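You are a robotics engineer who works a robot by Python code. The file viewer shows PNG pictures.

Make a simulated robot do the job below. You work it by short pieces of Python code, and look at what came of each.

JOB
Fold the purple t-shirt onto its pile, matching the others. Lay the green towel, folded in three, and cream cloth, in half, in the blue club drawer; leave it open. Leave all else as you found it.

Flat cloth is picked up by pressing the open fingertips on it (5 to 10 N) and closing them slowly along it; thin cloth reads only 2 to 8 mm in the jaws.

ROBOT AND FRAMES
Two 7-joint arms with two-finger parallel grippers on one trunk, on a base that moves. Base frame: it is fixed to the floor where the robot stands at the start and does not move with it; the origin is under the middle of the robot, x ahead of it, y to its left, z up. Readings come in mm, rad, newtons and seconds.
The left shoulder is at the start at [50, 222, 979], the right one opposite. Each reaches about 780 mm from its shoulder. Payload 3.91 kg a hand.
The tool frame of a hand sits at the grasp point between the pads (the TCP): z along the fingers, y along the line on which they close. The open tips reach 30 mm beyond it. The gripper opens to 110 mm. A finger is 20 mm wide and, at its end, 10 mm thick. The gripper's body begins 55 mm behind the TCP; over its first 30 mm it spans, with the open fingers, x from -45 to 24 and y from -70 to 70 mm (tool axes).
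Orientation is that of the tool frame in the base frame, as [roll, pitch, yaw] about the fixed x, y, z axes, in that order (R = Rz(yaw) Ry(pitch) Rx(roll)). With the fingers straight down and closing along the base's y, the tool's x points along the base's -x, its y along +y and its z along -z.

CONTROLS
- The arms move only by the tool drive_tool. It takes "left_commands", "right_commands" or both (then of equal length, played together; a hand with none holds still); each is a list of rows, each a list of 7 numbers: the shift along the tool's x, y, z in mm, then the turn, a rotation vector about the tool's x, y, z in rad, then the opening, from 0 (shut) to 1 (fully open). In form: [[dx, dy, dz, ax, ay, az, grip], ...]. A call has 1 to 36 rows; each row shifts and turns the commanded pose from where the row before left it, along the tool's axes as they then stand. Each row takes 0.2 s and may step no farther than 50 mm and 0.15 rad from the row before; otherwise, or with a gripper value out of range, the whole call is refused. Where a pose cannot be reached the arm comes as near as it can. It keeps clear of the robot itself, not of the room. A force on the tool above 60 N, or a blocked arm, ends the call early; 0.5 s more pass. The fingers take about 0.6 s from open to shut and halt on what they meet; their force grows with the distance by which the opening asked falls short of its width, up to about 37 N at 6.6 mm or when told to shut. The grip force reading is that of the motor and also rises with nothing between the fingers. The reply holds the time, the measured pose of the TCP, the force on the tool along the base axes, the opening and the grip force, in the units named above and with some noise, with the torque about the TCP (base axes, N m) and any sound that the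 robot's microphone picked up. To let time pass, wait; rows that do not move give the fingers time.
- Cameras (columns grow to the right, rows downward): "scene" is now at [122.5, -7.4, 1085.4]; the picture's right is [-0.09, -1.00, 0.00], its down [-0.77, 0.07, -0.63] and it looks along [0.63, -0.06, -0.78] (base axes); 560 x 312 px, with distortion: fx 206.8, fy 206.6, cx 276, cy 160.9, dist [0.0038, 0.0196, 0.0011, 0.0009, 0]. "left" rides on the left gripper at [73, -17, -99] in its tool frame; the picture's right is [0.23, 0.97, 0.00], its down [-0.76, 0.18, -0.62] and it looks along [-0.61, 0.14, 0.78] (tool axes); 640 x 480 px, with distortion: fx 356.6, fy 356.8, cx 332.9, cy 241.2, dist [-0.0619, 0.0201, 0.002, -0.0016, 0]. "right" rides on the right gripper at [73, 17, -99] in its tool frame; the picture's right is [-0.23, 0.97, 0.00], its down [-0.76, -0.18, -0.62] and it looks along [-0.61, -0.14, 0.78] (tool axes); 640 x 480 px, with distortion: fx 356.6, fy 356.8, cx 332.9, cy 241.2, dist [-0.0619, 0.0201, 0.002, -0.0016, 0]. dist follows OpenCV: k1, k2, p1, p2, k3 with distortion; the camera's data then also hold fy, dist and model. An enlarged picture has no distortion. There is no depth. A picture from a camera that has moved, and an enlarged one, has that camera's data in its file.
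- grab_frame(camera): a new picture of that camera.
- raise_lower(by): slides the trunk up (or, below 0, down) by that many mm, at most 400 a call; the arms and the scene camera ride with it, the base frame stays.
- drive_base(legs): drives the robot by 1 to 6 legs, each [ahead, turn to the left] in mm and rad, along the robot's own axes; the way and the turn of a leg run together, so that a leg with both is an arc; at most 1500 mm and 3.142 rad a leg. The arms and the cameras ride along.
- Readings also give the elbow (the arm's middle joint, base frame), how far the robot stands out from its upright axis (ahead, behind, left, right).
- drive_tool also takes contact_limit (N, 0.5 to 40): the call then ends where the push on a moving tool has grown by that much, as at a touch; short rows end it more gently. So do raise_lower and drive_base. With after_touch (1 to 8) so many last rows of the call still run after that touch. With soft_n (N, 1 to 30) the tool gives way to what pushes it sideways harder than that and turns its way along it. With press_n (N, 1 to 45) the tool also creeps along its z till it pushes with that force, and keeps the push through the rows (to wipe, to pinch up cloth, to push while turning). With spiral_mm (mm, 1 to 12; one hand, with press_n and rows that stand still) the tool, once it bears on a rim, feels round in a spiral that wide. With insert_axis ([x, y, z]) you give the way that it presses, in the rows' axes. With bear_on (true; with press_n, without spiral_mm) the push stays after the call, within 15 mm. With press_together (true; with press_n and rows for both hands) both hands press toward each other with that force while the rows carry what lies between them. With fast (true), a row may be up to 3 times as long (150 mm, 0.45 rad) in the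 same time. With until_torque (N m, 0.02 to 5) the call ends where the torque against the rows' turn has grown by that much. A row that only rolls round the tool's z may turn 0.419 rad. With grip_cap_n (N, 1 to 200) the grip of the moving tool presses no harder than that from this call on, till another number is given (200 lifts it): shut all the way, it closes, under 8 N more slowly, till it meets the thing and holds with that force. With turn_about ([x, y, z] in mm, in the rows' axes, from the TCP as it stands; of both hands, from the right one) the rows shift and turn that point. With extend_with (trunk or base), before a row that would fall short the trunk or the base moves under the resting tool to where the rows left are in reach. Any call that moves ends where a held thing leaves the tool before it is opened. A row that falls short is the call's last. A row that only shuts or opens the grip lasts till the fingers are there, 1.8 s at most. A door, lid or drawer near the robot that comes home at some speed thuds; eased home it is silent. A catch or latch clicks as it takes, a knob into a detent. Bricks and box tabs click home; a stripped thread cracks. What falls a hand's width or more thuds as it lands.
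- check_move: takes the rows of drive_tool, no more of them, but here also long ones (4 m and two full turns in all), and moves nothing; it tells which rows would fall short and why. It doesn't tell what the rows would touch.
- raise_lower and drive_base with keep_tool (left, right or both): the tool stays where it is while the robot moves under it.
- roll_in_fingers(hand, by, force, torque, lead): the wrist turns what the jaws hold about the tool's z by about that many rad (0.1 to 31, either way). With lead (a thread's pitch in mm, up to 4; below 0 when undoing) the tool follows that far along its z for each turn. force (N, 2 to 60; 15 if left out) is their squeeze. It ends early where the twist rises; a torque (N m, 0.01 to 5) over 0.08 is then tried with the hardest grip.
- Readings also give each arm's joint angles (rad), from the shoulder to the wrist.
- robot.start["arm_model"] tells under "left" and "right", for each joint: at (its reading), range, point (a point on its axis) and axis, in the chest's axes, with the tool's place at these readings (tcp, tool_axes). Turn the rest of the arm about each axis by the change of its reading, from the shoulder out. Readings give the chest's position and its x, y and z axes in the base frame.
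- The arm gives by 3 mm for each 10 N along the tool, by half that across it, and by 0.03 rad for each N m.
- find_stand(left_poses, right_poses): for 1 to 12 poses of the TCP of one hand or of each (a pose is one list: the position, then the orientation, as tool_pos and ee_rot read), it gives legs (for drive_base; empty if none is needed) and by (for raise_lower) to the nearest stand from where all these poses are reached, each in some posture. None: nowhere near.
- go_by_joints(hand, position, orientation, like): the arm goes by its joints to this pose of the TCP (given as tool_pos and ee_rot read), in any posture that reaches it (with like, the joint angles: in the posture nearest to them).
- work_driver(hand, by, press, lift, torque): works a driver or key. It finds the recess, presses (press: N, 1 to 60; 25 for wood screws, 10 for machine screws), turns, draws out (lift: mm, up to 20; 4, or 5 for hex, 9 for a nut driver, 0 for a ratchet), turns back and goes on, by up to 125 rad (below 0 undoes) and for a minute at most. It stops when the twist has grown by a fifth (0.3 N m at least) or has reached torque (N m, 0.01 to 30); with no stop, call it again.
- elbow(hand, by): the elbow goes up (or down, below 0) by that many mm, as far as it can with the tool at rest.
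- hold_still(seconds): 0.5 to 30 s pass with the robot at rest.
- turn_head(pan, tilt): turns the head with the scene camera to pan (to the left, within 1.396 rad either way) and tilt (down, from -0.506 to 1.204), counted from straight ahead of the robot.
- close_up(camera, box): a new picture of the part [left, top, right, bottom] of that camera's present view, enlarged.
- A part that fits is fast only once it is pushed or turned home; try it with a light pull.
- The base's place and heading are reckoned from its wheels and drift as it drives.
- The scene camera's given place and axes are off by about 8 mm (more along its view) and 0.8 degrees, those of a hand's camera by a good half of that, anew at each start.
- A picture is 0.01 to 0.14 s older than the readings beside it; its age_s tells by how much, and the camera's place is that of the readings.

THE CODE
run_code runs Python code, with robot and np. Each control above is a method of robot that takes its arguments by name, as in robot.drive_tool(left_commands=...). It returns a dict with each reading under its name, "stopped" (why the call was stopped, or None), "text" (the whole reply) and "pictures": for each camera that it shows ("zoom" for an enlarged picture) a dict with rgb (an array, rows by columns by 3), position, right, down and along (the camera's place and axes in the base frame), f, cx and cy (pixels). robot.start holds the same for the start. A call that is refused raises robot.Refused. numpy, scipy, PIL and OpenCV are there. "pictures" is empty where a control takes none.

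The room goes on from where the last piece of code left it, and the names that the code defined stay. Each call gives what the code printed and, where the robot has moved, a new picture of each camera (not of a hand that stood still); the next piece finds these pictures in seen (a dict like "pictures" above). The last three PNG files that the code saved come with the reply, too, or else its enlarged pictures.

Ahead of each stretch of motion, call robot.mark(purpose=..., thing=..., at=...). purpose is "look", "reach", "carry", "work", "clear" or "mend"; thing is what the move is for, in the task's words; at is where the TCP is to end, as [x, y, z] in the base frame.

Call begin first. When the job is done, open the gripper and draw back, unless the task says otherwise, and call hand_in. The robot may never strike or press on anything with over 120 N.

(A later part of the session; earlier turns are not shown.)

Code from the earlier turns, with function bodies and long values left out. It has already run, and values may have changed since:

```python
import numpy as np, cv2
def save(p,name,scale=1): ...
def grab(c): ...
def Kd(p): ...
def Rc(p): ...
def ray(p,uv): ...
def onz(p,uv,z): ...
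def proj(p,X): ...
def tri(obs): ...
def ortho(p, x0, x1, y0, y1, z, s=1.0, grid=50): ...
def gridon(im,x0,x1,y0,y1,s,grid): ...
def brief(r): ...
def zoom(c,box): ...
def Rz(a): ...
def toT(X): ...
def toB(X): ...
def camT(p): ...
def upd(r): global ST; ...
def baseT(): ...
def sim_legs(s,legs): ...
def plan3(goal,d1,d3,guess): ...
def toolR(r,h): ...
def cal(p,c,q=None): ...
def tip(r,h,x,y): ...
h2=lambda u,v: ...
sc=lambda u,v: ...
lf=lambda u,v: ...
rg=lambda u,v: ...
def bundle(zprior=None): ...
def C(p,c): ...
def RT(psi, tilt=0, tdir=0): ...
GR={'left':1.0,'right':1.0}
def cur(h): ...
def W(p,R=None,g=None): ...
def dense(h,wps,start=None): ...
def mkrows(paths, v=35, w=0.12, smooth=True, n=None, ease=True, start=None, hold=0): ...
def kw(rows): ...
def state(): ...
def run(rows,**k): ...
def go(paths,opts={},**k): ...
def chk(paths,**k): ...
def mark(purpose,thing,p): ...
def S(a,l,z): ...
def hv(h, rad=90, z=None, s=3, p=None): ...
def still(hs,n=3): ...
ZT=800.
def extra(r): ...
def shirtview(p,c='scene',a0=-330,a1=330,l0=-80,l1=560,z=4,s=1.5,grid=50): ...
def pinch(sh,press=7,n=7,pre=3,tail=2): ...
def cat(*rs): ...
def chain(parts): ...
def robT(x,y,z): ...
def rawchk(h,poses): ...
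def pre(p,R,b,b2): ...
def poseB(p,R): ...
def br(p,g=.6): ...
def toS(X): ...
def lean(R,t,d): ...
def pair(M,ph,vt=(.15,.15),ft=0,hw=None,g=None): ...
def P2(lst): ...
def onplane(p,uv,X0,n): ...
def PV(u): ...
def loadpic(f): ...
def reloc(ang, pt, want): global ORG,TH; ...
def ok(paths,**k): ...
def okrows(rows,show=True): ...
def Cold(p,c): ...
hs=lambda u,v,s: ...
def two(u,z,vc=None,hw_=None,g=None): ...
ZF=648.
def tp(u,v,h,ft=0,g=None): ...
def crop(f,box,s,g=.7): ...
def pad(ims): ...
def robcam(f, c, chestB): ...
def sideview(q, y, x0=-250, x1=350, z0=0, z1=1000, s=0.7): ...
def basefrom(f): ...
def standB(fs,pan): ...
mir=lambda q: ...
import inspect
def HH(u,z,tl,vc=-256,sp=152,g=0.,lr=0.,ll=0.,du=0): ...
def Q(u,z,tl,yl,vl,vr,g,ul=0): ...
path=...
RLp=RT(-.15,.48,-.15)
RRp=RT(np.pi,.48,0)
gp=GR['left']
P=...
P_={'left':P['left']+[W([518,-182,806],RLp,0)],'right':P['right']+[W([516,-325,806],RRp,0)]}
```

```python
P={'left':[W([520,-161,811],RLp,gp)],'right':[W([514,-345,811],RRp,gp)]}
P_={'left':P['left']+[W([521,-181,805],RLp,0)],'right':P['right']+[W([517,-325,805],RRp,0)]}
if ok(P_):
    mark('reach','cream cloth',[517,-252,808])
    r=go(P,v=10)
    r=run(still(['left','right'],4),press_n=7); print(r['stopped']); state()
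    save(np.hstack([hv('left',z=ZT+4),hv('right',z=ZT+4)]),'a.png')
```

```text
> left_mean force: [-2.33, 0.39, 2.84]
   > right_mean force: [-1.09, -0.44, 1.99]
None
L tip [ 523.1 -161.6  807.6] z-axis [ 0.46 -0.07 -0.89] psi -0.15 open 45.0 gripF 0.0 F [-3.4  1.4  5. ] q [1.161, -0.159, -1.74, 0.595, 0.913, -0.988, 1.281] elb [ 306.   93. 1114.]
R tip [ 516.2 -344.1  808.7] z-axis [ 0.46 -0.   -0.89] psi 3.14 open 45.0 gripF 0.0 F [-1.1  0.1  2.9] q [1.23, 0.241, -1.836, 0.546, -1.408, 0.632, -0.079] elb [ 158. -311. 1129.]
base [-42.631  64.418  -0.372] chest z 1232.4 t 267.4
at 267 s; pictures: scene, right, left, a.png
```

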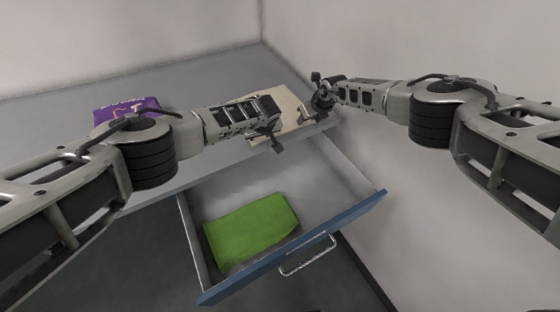

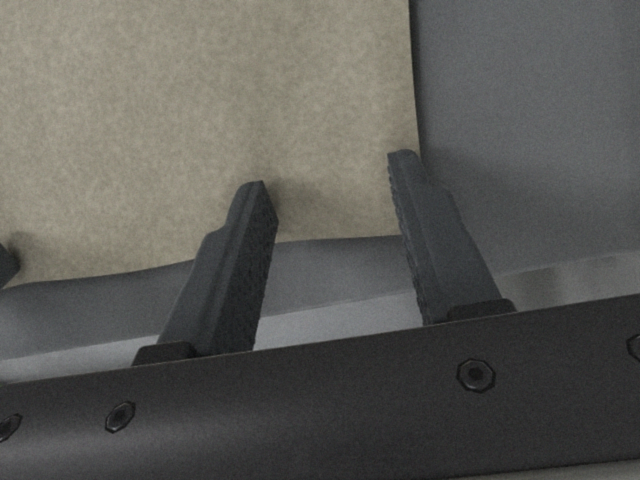

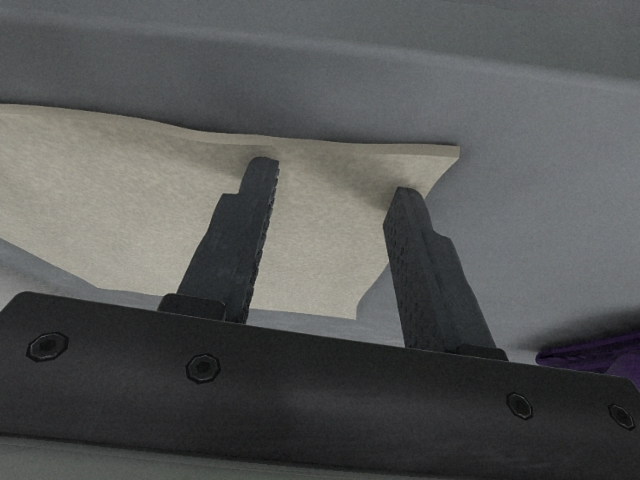

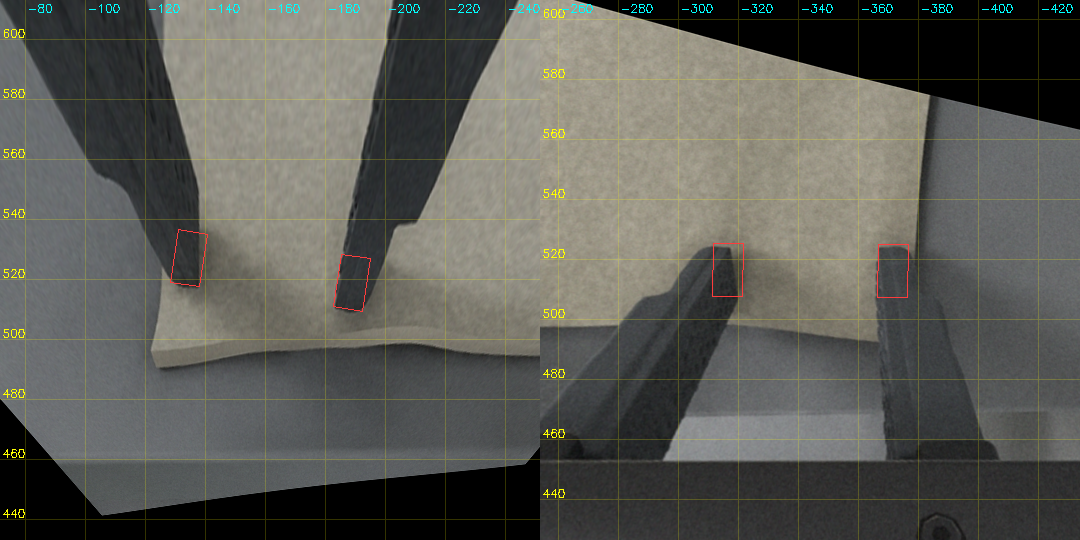

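```python
sL=19*np.array([-np.sin(.15),-np.cos(.15),0]); sR=np.array([0,19.,0])
pL_,RL_,_=cur('left');pR_,RR_,_=cur('right')
print(ok({'left':[W(pL_+sL+3*RL_[:,2],RL_,0)],'right':[W(pR_+sR+3*RR_[:,2],RR_,0)]}))
mark('reach','cream cloth',[519,-252,806])
r=pinch({'left':sL,'right':sR},press=7,pre=4); print(r['stopped']); state()
```

```text
True
   > left_mean force: [-0.19, 3.34, 7.57]
   > right_mean force: [-0.16, -1.72, 7.5]
None
L tip [ 521.9 -179.7  807.5] z-axis [ 0.46 -0.07 -0.89] psi -0.15 open 6.5 gripF 4.5 F [1.  2.8 6.4] q [1.134, -0.325, -1.702, 0.298, 0.955, -0.929, 1.141] elb [ 273.   55. 1113.]
R tip [ 519.3 -327.2  807.8] z-axis [ 0.47 -0.01 -0.88] psi 3.14 open 7.2 gripF 12.6 F [-2.3 -0.4  8.5] q [1.241, 0.232, -1.878, 0.599, -1.457, 0.6, 0.026] elb [ 159. -309. 1131.]
base [-42.631  64.418  -0.372] chest z 1232.3 t 270.4
at 270 s; pictures: scene, right, left
```

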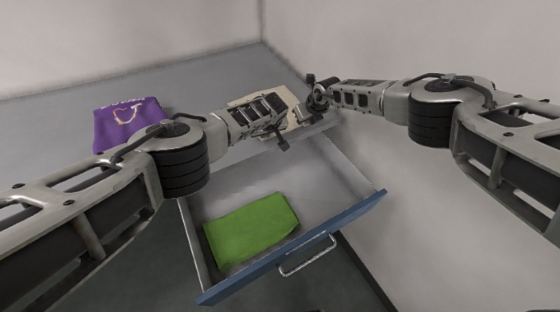

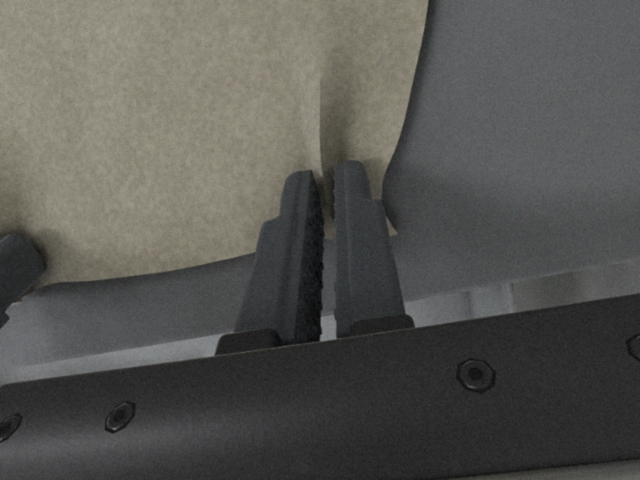

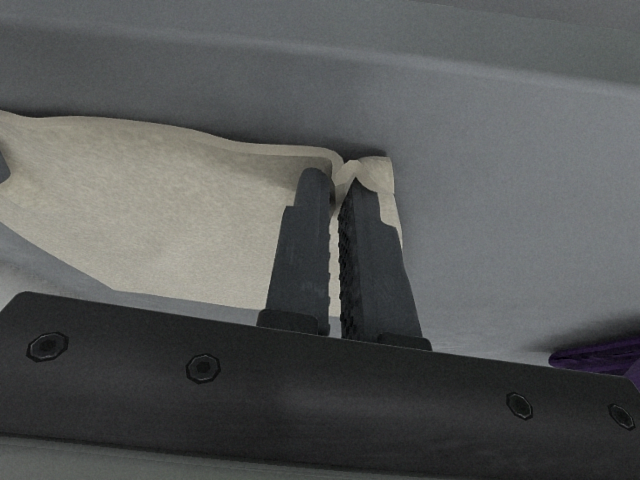

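```python
def H2(u,z,tl=.48,vc=-254,ll=0.,lr=0.,g=0.,sp=148,du=1):
    return {'left':W([u+du,vc+sp/2,z],lean(RT(-.15,tl,-.15),ll,-np.pi/2),g),'right':W([u-du,vc-sp/2,z],lean(RT(np.pi,tl,0),lr,-np.pi/2),g)}
path=P2([H2(518,835),H2(508,900,.46,ll=.05),H2(485,990,.44,ll=.1,lr=.05),H2(450,1060,.42,ll=.15,lr=.1)])
if ok(path):
    mark('carry','cream cloth',[450,-254,1060])
    r=go(path,v=26); print(r['stopped']); state()
```

```text
None
L tip [ 451.3 -179.9 1056.6] z-axis [ 0.4 -0.2 -0.9] psi -0.08 open 4.0 gripF 36.9 F [-1.8 -0.4  0.9] q [1.562, 0.098, -1.484, 1.367, 1.121, -1.475, 1.525] elb [ 365.  152. 1231.]
R tip [ 450.7 -327.7 1056.3] z-axis [ 0.4  -0.08 -0.91] psi -3.09 open 5.4 gripF 5.5 F [-0.1  0.  -0.9] q [1.878, 0.614, -1.963, 1.442, -1.555, 1.058, 0.443] elb [  91. -397. 1301.]
base [-42.631  64.418  -0.372] chest z 1231.5 t 273.5
at 274 s; pictures: scene, right, left
```

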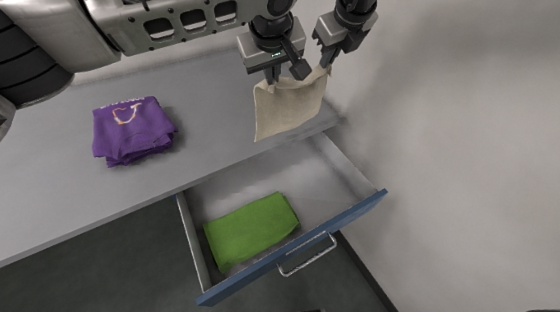

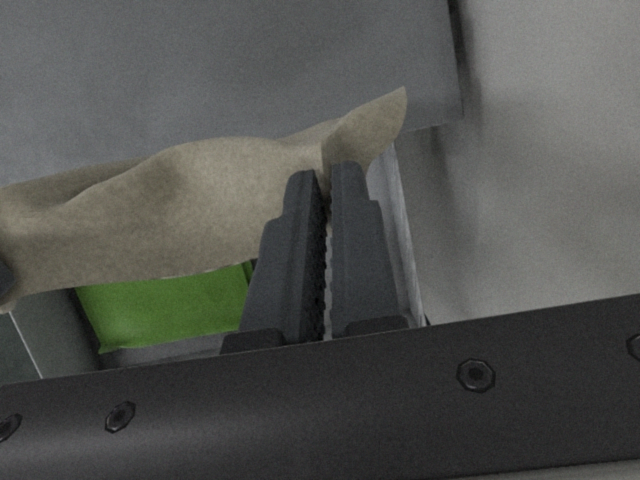

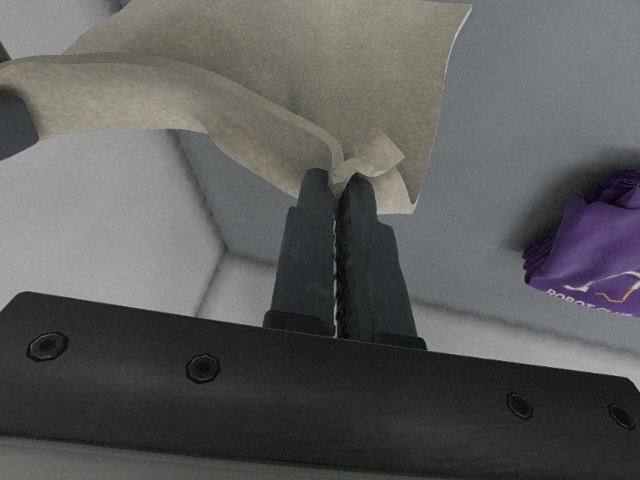

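```python
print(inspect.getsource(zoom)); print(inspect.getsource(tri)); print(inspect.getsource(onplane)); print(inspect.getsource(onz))
zs=zoom('scene',[240,50,350,160]); save(zs['rgb'],'a.png')
pl=grab('left'); ps=grab('scene')
print(zs['rgb'].shape)
print(tri([(C(pl,'left'),472,5),(C(ps,'scene'),255,142)]) if True else '')
```

```text
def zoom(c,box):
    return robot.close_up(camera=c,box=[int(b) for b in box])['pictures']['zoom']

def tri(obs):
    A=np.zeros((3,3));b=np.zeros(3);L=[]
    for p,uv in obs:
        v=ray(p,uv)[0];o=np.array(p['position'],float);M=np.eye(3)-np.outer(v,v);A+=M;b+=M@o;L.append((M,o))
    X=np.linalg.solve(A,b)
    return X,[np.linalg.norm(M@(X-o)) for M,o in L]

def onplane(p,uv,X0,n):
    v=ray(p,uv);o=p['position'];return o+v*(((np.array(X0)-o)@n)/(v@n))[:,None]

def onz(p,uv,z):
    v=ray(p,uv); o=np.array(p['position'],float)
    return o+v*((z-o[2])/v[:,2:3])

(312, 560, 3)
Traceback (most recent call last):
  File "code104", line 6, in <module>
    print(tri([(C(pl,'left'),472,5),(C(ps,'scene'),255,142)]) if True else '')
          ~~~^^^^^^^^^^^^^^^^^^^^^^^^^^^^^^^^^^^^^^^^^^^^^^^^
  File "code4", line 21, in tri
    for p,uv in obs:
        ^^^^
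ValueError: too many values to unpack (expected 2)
at 276 s; pictures: a.png
```

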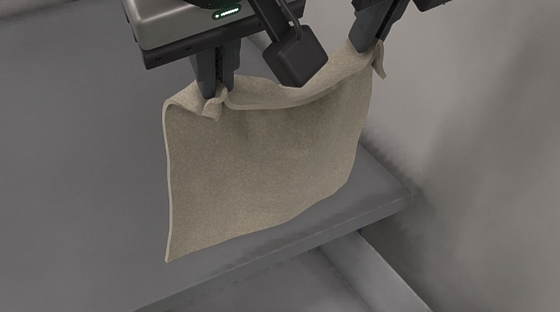

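```python
print(tri([(C(pl,'left'),(471,5)),(C(zs,'scene'),(167,263))]))
for uv in [(167,263),(230,241),(290,220),(347,181)]:
    print(uv,onz(C(zs,'scene'),uv,812).round())
state()
dB=40*np.array([np.cos(-.372),np.sin(-.372)])
def H3(u,z,tl=.48,vc=-260,**k): return H2(u+dB[0],z,tl,vc+dB[1],**k)
k=dict(ll=.28,lr=.2)
path=[H3(413,1056,.42,-240,ll=.15,lr=.1),H3(335,1000,.42,**k),H3(320,900,.42,**k),H3(445,778,.48,**k),H3(430,748,.48,**k),H3(405,713,.48,**k),H3(360,678,.45,**k)]
print(ok(P2(path)))
```

```text
(array([ 471.846, -126.952,  844.224]), [np.float64(1.145191945929436), np.float64(1.145191945929358)])
(167, 263) [[ 497. -137.  812.]]
(230, 241) [[ 494. -218.  812.]]
(290, 220) [[ 490. -300.  812.]]
(347, 181) [[ 516. -403.  812.]]
L tip [ 451.3 -179.9 1056.6] z-axis [ 0.4 -0.2 -0.9] psi -0.08 open 4.0 gripF 36.9 F [-1.8 -0.4  0.9] q [1.562, 0.098, -1.484, 1.367, 1.121, -1.475, 1.525] elb [ 365.  152. 1231.]
R tip [ 450.7 -327.7 1056.3] z-axis [ 0.4  -0.08 -0.91] psi -3.09 open 5.4 gripF 5.5 F [-0.1  0.  -0.9] q [1.878, 0.614, -1.963, 1.442, -1.555, 1.058, 0.443] elb [  91. -397. 1301.]
base [-42.631  64.418  -0.372] chest z 1231.5 t 273.5
True
at 276 s; pictures: scene
```

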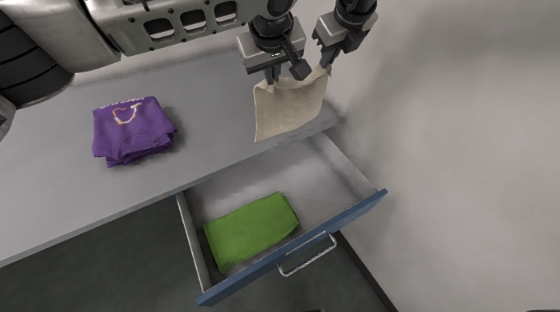

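```python
def gpts(h,tip,R,op=6):
    P=[]
    for z in np.arange(30,-56,-5):
        w=10 if z>-40 else 16
        for x in(-w,w):
            for y in(-1,1): P.append([x,y*(op/2+(10 if z>10 else 18)),z])
    for z in(-55,-70,-85,-110):
        for x in(-45,24):
            for y in(-70,0,70): P.append([x,y,z])
    cy=-17 if h=='left' else 17
    for dx in(-25,25):
        for dy in(-25,25):
            for dz in(-30,15): P.append([73+dx,cy+dy,-99+dz])
    return tip-30*R[:,2]+np.array(P,float)@R.T
def boxd(P,lo,hi):
    d=np.maximum(np.maximum(np.array(lo)-P,P-np.array(hi)),0);return np.linalg.norm(d,axis=1).min()
def clr(wp,op=6):
    out=[]
    for h in('left','right'):
        P=gpts(h,wp[h][0],wp[h][1],op)
        out+=[boxd(P,[457,-430,775],[1100,900,800]),boxd(P,[160,-420,640],[600,-402,759]),boxd(P,[160,-440,600],[188,180,772])]
    return np.round(out)
k=dict(ll=.28,lr=.22)
KEY=[(345,965,.42),(338,890,.42),(358,861,.44),(395,826,.5),(424,792,.6),(443,764,.7),(458,741,.75),(450,715,.7),(425,693,.58),(402,678,.48)]
for u,z,t in KEY: print(u,z,clr(H2(u,z,t,-260,**k)))
print(clr(H2(402,678,.48,-260,**k),45))
path=[H3(413,1056,.42,-240,ll=.15,lr=.1)]+[H3(u,z,t,**k) for u,z,t in KEY]
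print(ok(P2(path)))
```

```text
345 965 [194. 289. 239. 196. 212. 237.]
338 890 [140. 242. 173. 144. 141. 176.]
358 861 [107. 227. 145. 110. 114. 159.]
395 826 [ 57. 214. 120.  61.  85. 155.]
424 792 [ 22. 203. 107.  26.  62. 151.]
443 764 [  7. 187.  90.   8.  53. 140.]
458 741 [ 11. 178.  89.  11.  29. 143.]
450 715 [ 16. 175.  81.  32.  10. 136.]
425 693 [ 31. 175.  65.  39.  10. 122.]
402 678 [ 49. 176.  50.  29.  12. 108.]
[ 49. 176.  50.  29.  12. 108.]
16 rows: left hand would fall short: row 13, 14, 15 (row 13: the arm is stretched; short by 7.0 mm and 0.0 rad; the last pose is in reach with the trunk moved by -100.0 mm; with extend_with the robot looks for a place from which the rows are in reach)
False
at 276 s; pictures: scene
```

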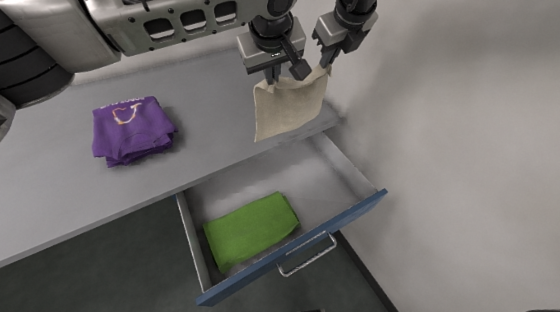

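```python
KEY=[(345,965,.42),(338,890,.42),(358,861,.44),(395,826,.5),(422,792,.6),(440,764,.7),(456,741,.75),(447,717,.7),(425,695,.58),(402,680,.48)]
for ll in(.28,.36):
    k=dict(ll=ll,lr=.26)
    path=[H2(400,1030,.42,-258,ll=.22,lr=.18)]+[H2(u,z,t,-260,**k) for u,z,t in KEY]
    print(ll,ok(P2(path)), ok(P2([H2(400,1030,.42,-258,ll=.22,lr=.18)]+[H2(u+15,z-5,t,-264,**k) for u,z,t in KEY])))
for u,z,t in KEY: print(u,z,clr(H2(u,z,t,-260,**k)))
```

```text
17 rows: right hand would fall short: row 13 (row 13: joint 5 at its end (1 is at the shoulder); short by 4.0 mm and 0.017 rad; another posture of the arm reaches the last pose; with extend_with the robot looks for a place from which the rows are in reach)
0.28 False True
17 rows: right hand would fall short: row 13 (row 13: joint 5 at its end (1 is at the shoulder); short by 4.0 mm and 0.017 rad; another posture of the arm reaches the last pose; with extend_with the robot looks for a place from which the rows are in reach)
0.36 False True
345 965 [193. 290. 238. 195. 212. 237.]
338 890 [140. 242. 169. 143. 141. 173.]
358 861 [106. 228. 141. 110. 115. 157.]
395 826 [ 57. 214. 117.  61.  85. 153.]
422 792 [ 24. 206. 103.  28.  62. 147.]
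440 764 [ 10. 193.  86.  10.  53. 136.]
456 741 [ 12. 184.  87.  11.  32. 140.]
447 717 [ 19. 181.  78.  33.  14. 133.]
425 695 [ 33. 181.  65.  39.  12. 122.]
402 680 [ 52. 182.  50.  29.  14. 108.]
at 276 s; pictures: scene
```

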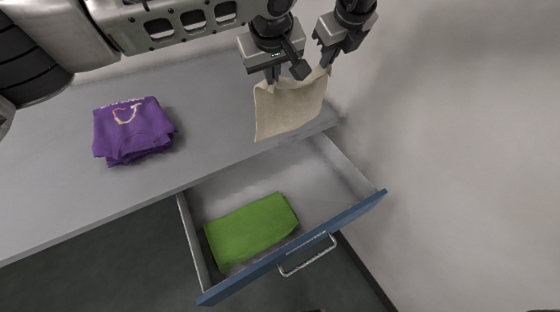

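```python
k=dict(ll=.3,lr=.24)
A_=[H2(405,1040,.42,-257,ll=.22,lr=.17),H2(358,975,.42,-260,**k),H2(342,893,.42,-260,**k)]
KEY=[(358,861,.44),(395,826,.48),(421,792,.55),(435,764,.6),(449,741,.63),(443,717,.6),(425,695,.54),(402,680,.48)]
for u,z,t in KEY: print(u,z,clr(H2(u,z,t,-260,**k)))
if ok(P2(A_+[H2(u,z,t,-260,**k) for u,z,t in KEY])):
    mark('carry','cream cloth',[342,-260,893])
    r=go(P2(A_),v=22,opts={}); print(r['stopped']); state()
```

```text
358 861 [107. 228. 144. 110. 115. 158.]
395 826 [ 57. 214. 122.  61.  85. 156.]
421 792 [ 25. 206. 109.  28.  62. 154.]
435 764 [ 14. 192.  97.  15.  54. 144.]
449 741 [ 15. 183.  94.  15.  41. 146.]
443 717 [ 13. 179.  84.  33.  21. 139.]
425 695 [ 27. 177.  69.  38.  12. 125.]
402 680 [ 49. 178.  50.  30.  13. 108.]
None
L tip [ 343.3 -186.   892.1] z-axis [ 0.41 -0.33 -0.85] psi -0.01 open 4.3 gripF 36.7 F [-3.2 -0.2  0.9] q [1.241, 0.082, -1.737, 1.621, 0.679, -1.285, 2.009] elb [ 346.  154. 1135.]
R tip [ 341.1 -335.1  892.5] z-axis [ 0.41 -0.22 -0.89] psi -3.04 open 5.0 gripF 5.6 F [-0.2  0.6  1.7] q [1.613, 0.813, -2.135, 1.857, -2.265, 0.937, 0.956] elb [  48. -431. 1233.]
base [-42.631  64.418  -0.372] chest z 1234.6 t 278.8
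at 279 s; pictures: scene, right, left
```

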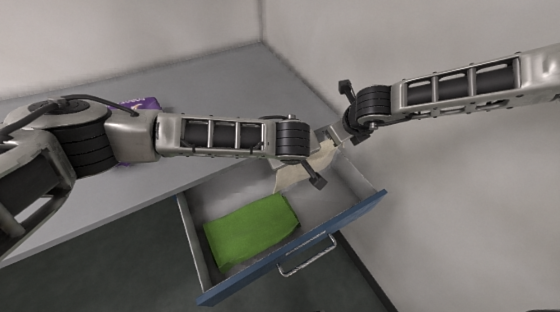

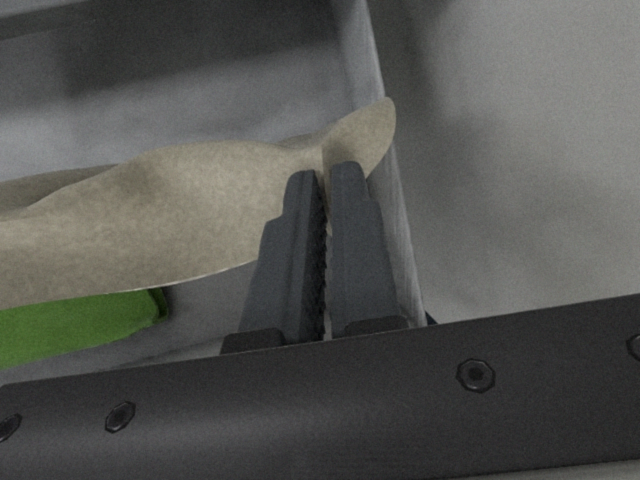

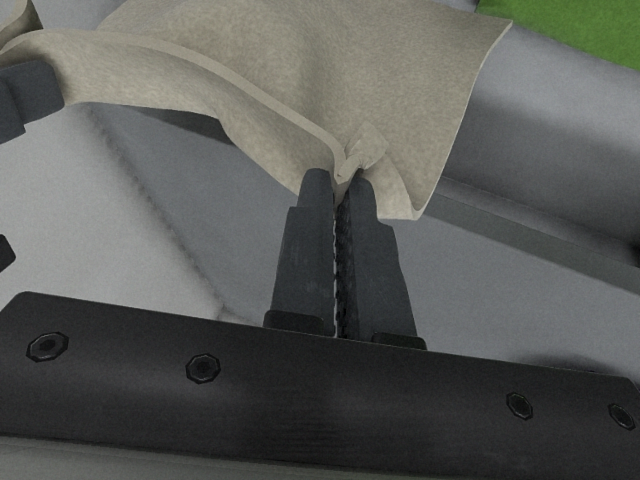

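```python
zs=zoom('scene',[255,130,375,215]); save(zs['rgb'],'a.png',2)
pl=grab('left'); pr=grab('right')
save(pl['rgb'],'b.png'); 
print(onz(C(pl,'left'),(511,21),678))
```

```text
[[ 367.633 -132.033  678.   ]]
at 280 s; pictures: a.png, b.png
```

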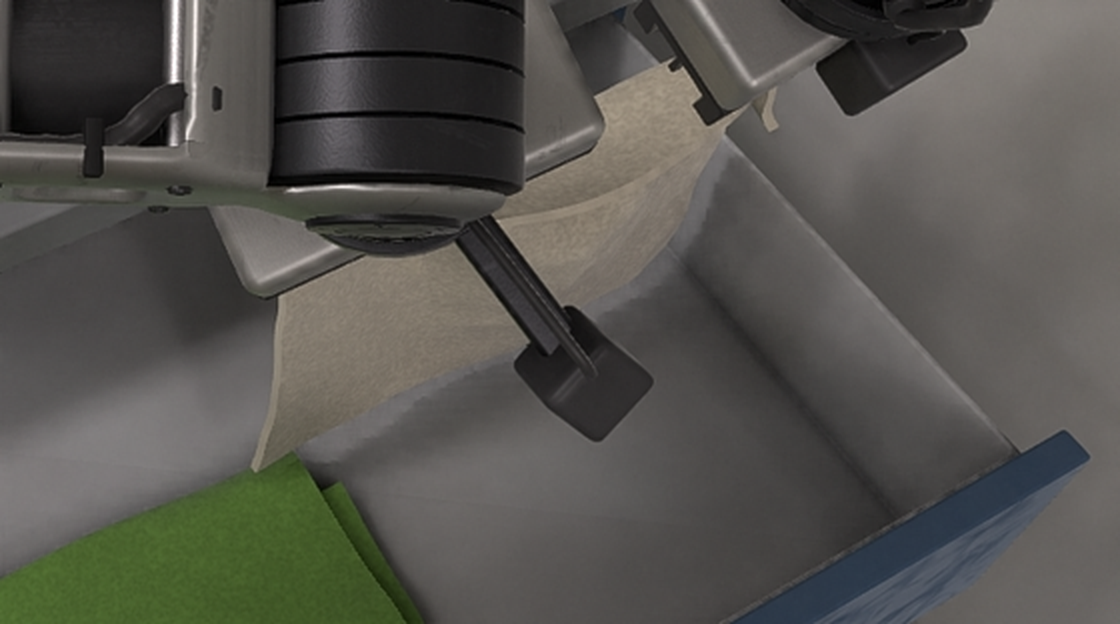

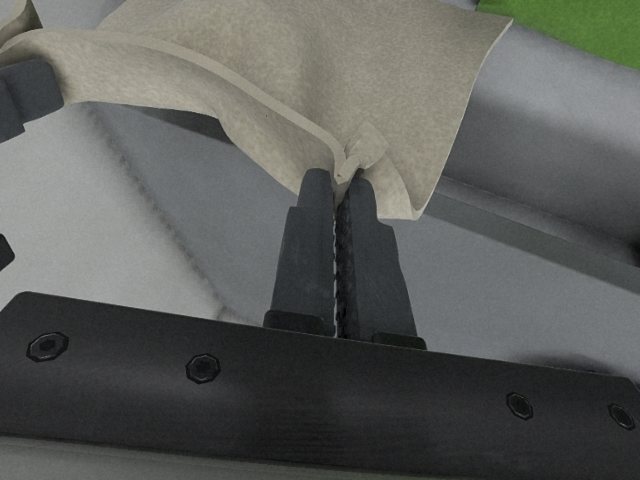

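```python
cz=C(zs,'scene')
print(tri([(C(pl,'left'),(513,19)),(cz,(128,235))]))
for z in(668,678):
    print(z,[tuple(onz(cz,(x/2,y/2),z)[0,:2].round()) for x,y in [(256,470),(320,435),(420,385),(510,347),(600,298),(630,284),(668,245),(685,215)]])
```

```text
(array([ 360.687, -132.373,  687.625]), [np.float64(0.6597449207540316), np.float64(0.6597449207539992)])
668 [(np.float64(369.0), np.float64(-137.0)), (np.float64(371.0), np.float64(-173.0)), (np.float64(372.0), np.float64(-232.0)), (np.float64(370.0), np.float64(-284.0)), (np.float64(373.0), np.float64(-342.0)), (np.float64(373.0), np.float64(-361.0)), (np.float64(384.0), np.float64(-394.0)), (np.float64(396.0), np.float64(-414.0))]
678 [(np.float64(364.0), np.float64(-134.0)), (np.float64(366.0), np.float64(-171.0)), (np.float64(368.0), np.float64(-228.0)), (np.float64(365.0), np.float64(-279.0)), (np.float64(368.0), np.float64(-337.0)), (np.float64(368.0), np.float64(-356.0)), (np.float64(379.0), np.float64(-388.0)), (np.float64(391.0), np.float64(-408.0))]
at 280 s; pictures: none, as the robot has not moved
```

```python
KEY=[(353,866,.43),(383,847,.46),(408,822,.5),(424,794,.55),(435,765,.6),(449,741,.63)]
path=P2([H2(u,z,t,-260,**k) for u,z,t in KEY])
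if ok(path):
    mark('work','cream cloth',[449,-260,741])
    r=go(path,v=15); print(r['stopped']); state()
    zs=zoom('scene',[250,120,370,215]); save(zs['rgb'],'a.png',2)
```

```text
None
L tip [ 450.  -186.4  740.8] z-axis [ 0.58 -0.33 -0.75] psi 0.07 open 4.0 gripF 36.8 F [-1.7  0.7  0.8] q [0.974, -0.07, -1.881, 0.885, 0.323, -0.806, 2.044] elb [ 294.  127. 1061.]
R tip [ 447.8 -333.7  741.3] z-axis [ 0.58 -0.2  -0.79] psi -2.97 open 5.0 gripF 6.2 F [-1.1 -0.3 -0.2] q [1.141, 0.424, -2.028, 1.058, -2.621, 0.504, 1.105] elb [ 114. -352. 1109.]
base [-42.631  64.418  -0.372] chest z 1232.6 t 283.4
at 284 s; pictures: scene, right, left, a.png
```

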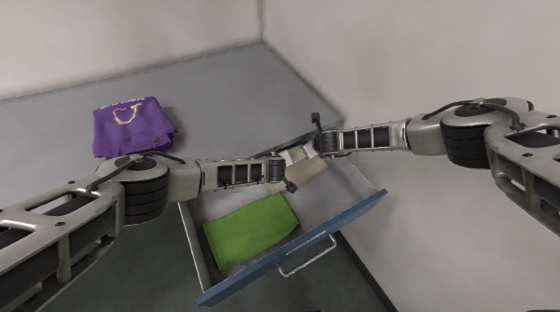

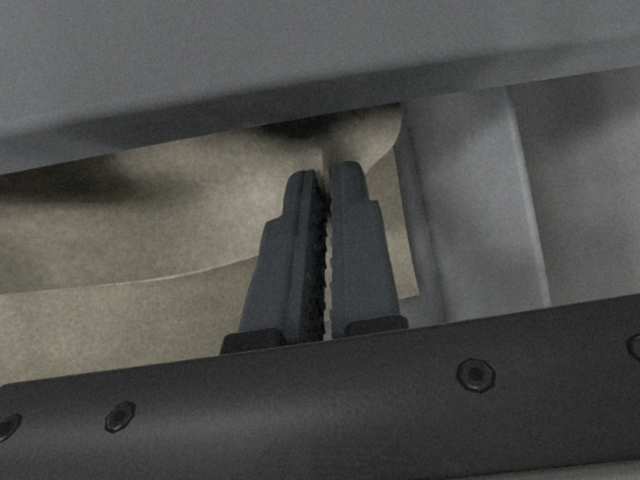

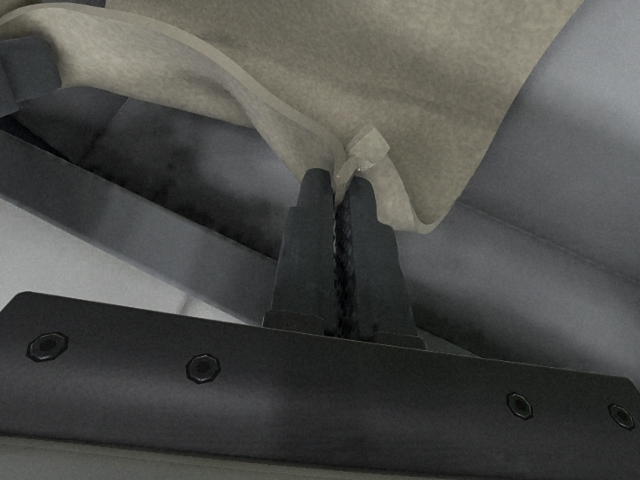

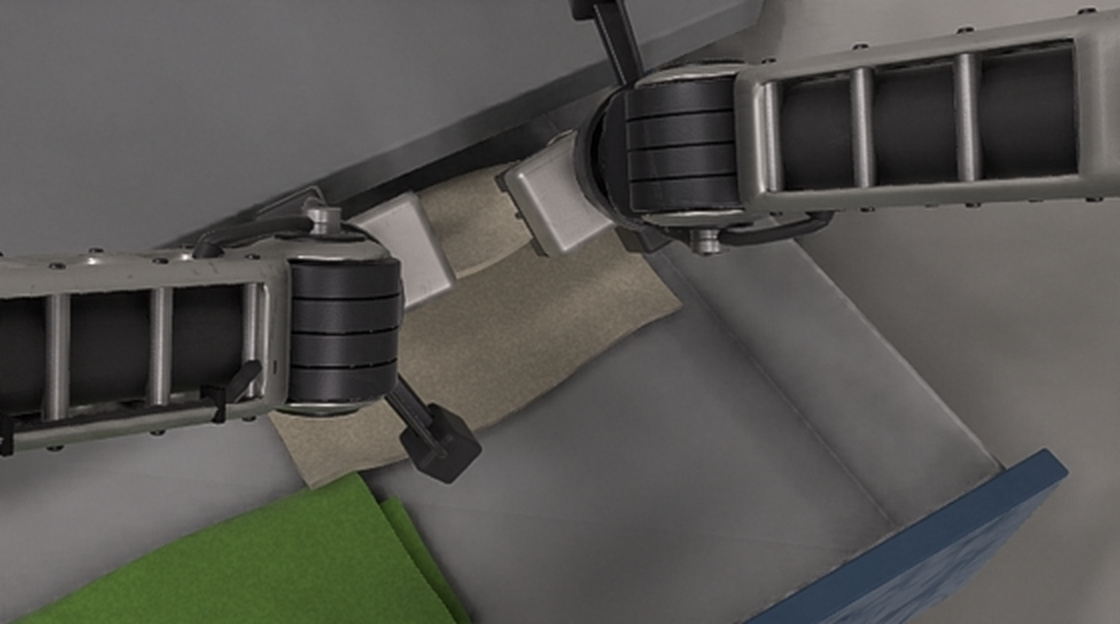

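```python
cz=C(zs,'scene'); pr=grab('right'); pl=grab('left')
print([tuple(map(float,onz(cz,(x/2,y/2),ZF+4)[0,:2].round())) for x,y in [(311,489),(400,460),(520,410),(600,352),(682,306)]])
print(onz(C(pr,'right'),(419,294),ZF+4))
a=ortho(cz,300,540,-430,-90,ZF+4,2,20); b=ortho(C(pr,'right'),300,540,-430,-90,ZF+4,2,20); c=ortho(C(pl,'left'),300,540,-430,-90,ZF+4,2,20)
save(np.vstack([np.hstack([a,b]),np.hstack([c,c*0])]),'a.png')
```

```text
[(376.0, -134.0), (369.0, -187.0), (365.0, -264.0), (376.0, -327.0), (380.0, -389.0)]
[[ 379.58  -388.399  652.   ]]
at 284 s; pictures: a.png
```

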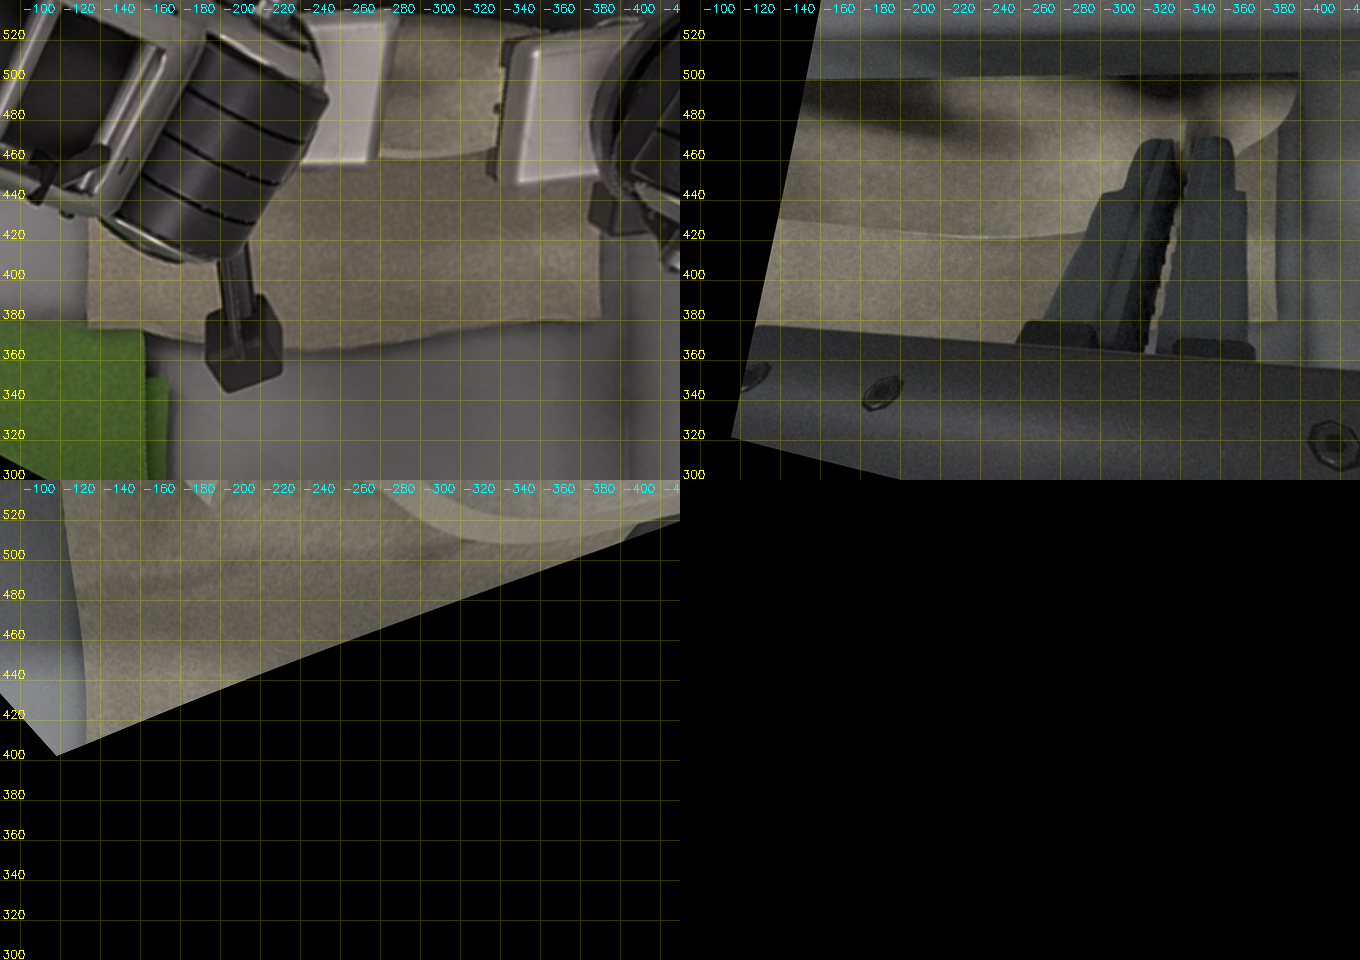

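```python
KEY=[(444,717,.6),(427,694,.54),(405,677,.48)]
path=P2([H2(u,z,t,-261,du=0,**k) for u,z,t in KEY])
print(clr(H2(405,677,.48,-261,du=0,**k),45))
if ok(path):
    mark('work','cream cloth',[405,-261,677])
    r=go(path,v=14); print(r['stopped']); state()
    zs=zoom('scene',[250,120,370,215]); save(zs['rgb'],'a.png',2)
```

```text
[ 49. 177.  52.  25.  12. 112.]
None
L tip [ 405.4 -186.8  677.2] z-axis [ 0.46 -0.32 -0.83] psi 0.02 open 4.0 gripF 37.3 F [-2.3  0.6  0.9] q [0.838, -0.176, -1.859, 0.642, 0.424, -0.651, 1.904] elb [ 255.  108. 1034.]
R tip [ 404.9 -335.2  676.4] z-axis [ 0.47 -0.21 -0.86] psi -3.01 open 5.0 gripF 5.2 F [0.3 0.  0.5] q [1.054, 0.349, -2.11, 0.904, -2.454, 0.464, 1.014] elb [ 116. -331. 1082.]
base [-42.631  64.418  -0.372] chest z 1232.1 t 285.7
at 286 s; pictures: scene, right, left, a.png
```

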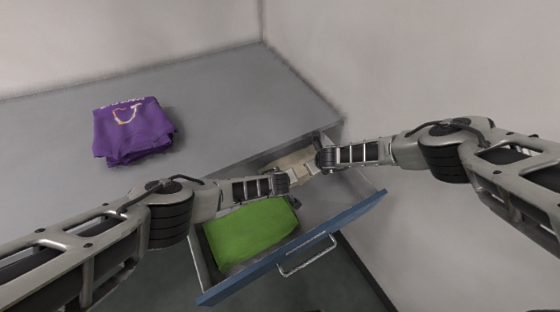

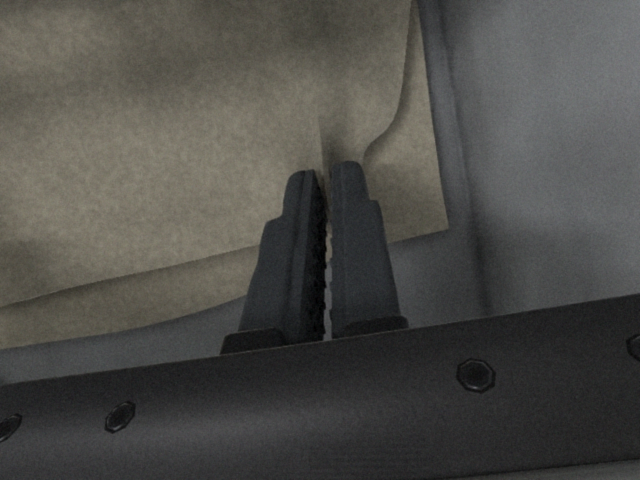

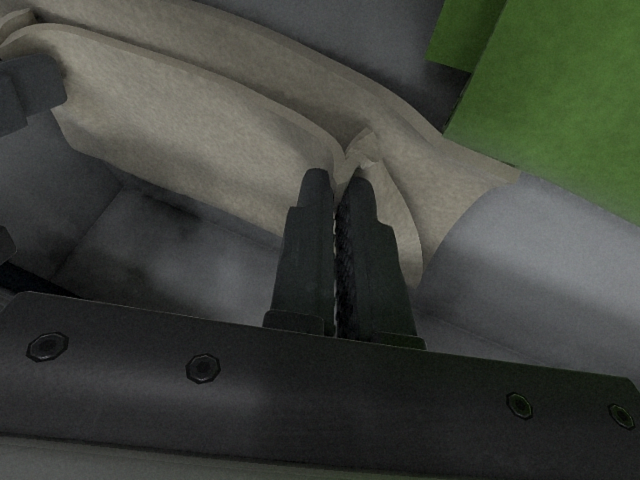

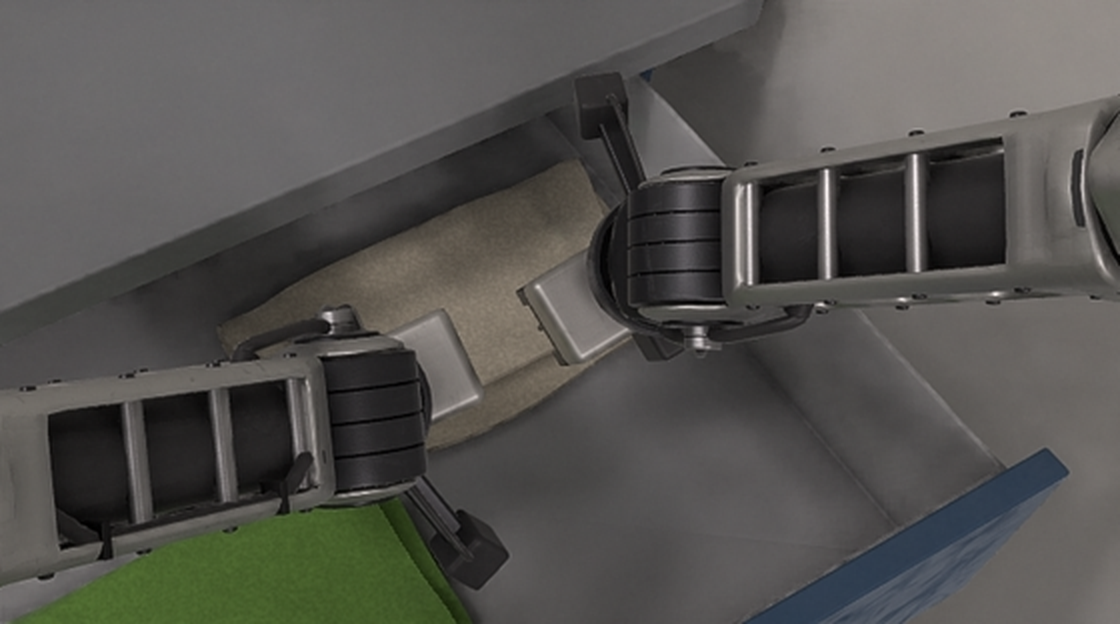

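```python
cz=C(zs,'scene'); pr=grab('right'); pl=grab('left')
a=ortho(cz,320,540,-420,-100,ZF+14,2,20); b=ortho(C(pr,'right'),320,540,-420,-100,ZF+14,2,20); c=ortho(C(pl,'left'),320,540,-420,-100,ZF+14,2,20)
save(np.vstack([np.hstack([a,b]),np.hstack([c,c*0])]),'a.png')
```

```text
at 286 s; pictures: a.png
```

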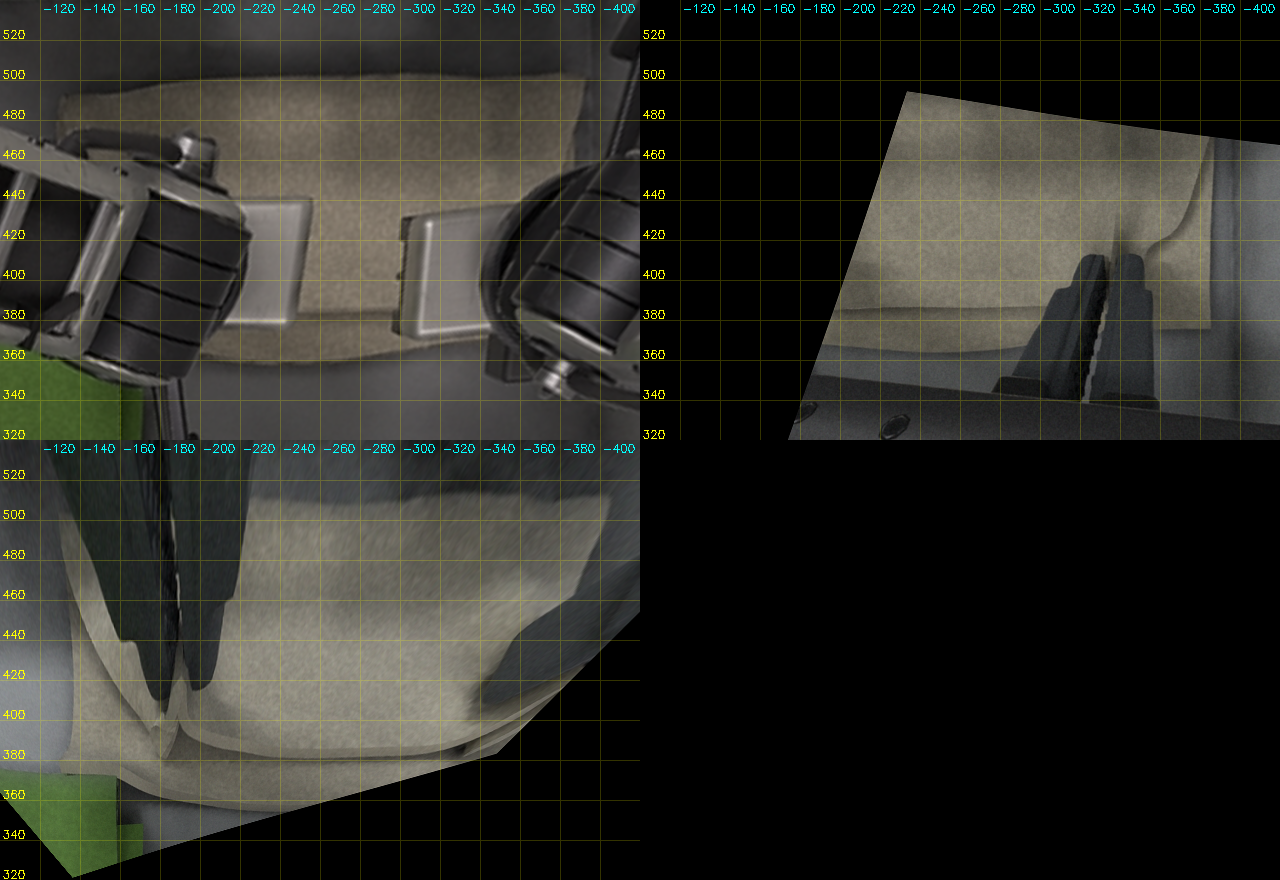

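```python
g5=0.48
a1=H2(396,680,.48,-261,du=0,**k)
a2=H2(395,685,.48,-260,du=0,g=g5,sp=156,ll=.3,lr=.28)
a3=H2(378,735,.46,-258,du=0,g=g5,sp=162,ll=.3,lr=.26)
print(clr(a2,53),clr(a3,53))
rows=chain([(P2([a1]),dict(n=2))])
if ok(P2([a1,a2,a3])):
    mark('work','cream cloth',[396,-261,680]); r=go(P2([a1]),n=2)
    mark('clear','cream cloth',[378,-258,735])
    r=run(chain([(P2([a2]),dict(n=4,ease=False,hold=2)),(P2([a3]),dict(v=18))])); print(r['stopped']); state()
    zs=zoom('scene',[250,120,370,215]); save(zs['rgb'],'a.png',2)
```

```text
[ 54. 182.  43.  36.  12. 102.] [ 66. 189.  53.  75.  23.  99.]
None
L tip [ 378.1 -176.2  735.4] z-axis [ 0.44 -0.33 -0.83] psi 0.00 open 53.3 gripF 0.0 F [-2.1  1.  -2.3] q [0.974, 0.009, -1.876, 1.147, 0.428, -0.906, 2.016] elb [ 303.  148. 1060.]
R tip [ 378.3 -338.7  734.5] z-axis [ 0.44 -0.23 -0.87] psi -3.02 open 53.3 gripF 0.0 F [-0.8 -0.1 -0.1] q [1.208, 0.532, -2.117, 1.299, -2.512, 0.668, 1.082] elb [  98. -377. 1129.]
base [-42.631  64.418  -0.372] chest z 1233.0 t 289.3
at 289 s; pictures: scene, right, left, a.png
```

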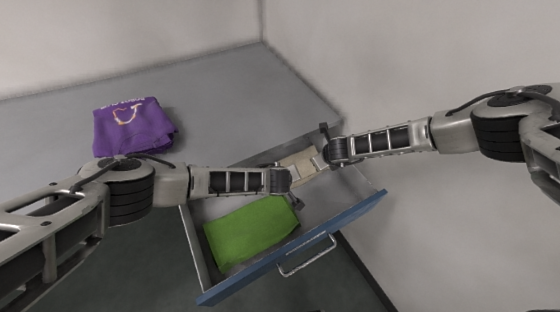

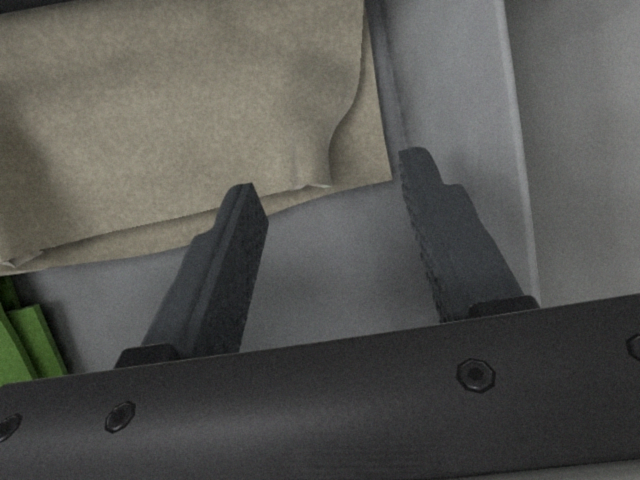

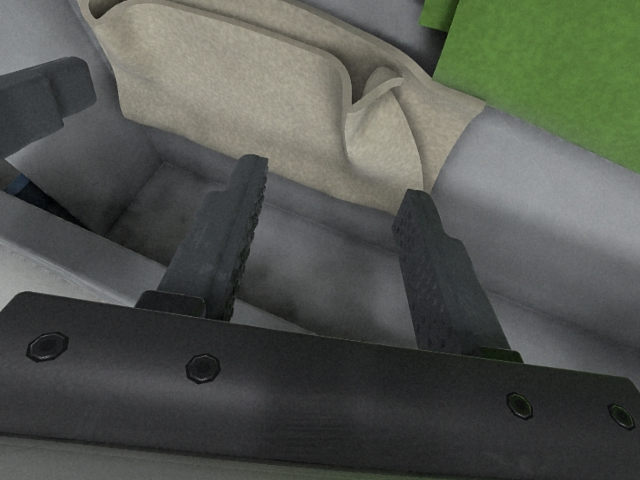

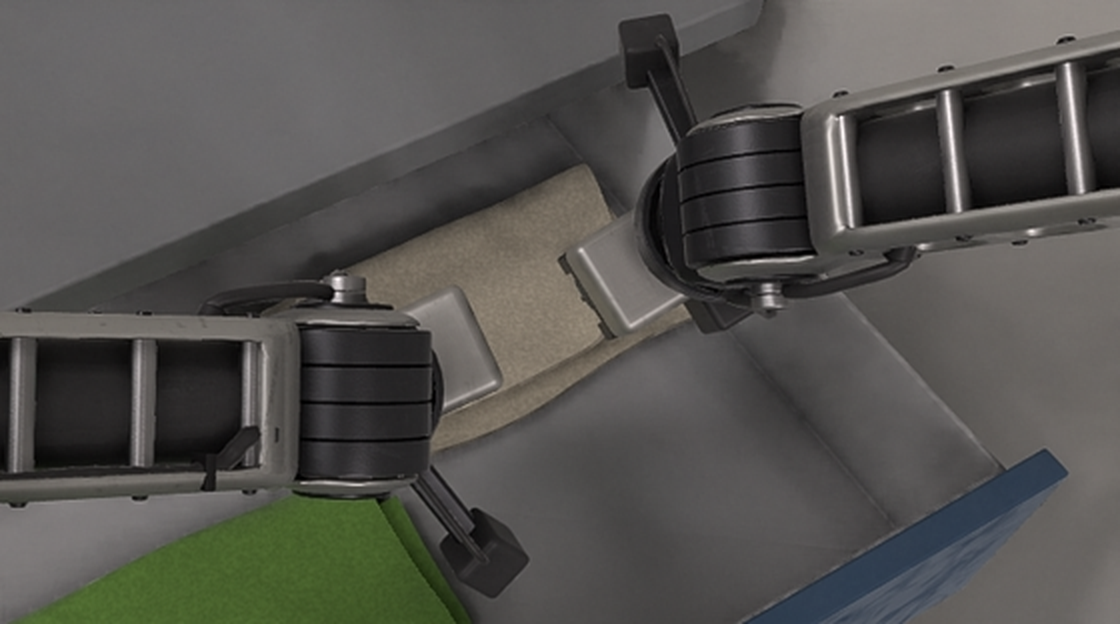

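```python
zl=zoom('left',[290,20,500,220]); zr=zoom('right',[240,60,440,230]); zl2=zoom('left',[40,0,200,120]); zr2=zoom('right',[0,190,140,300])
save(np.hstack([br(zl['rgb']) if False else zl['rgb'],zr['rgb']]),'a.png'); save(np.hstack([zl2['rgb'],zr2['rgb']]),'b.png')
pr=grab('right'); pl=grab('left')
b=ortho(C(pr,'right'),320,540,-420,-100,ZF+12,2,20); c=ortho(C(pl,'left'),320,540,-420,-100,ZF+12,2,20)
save(np.hstack([c,b]),'c.png')
```

```text
at 289 s; pictures: a.png, b.png, c.png
```

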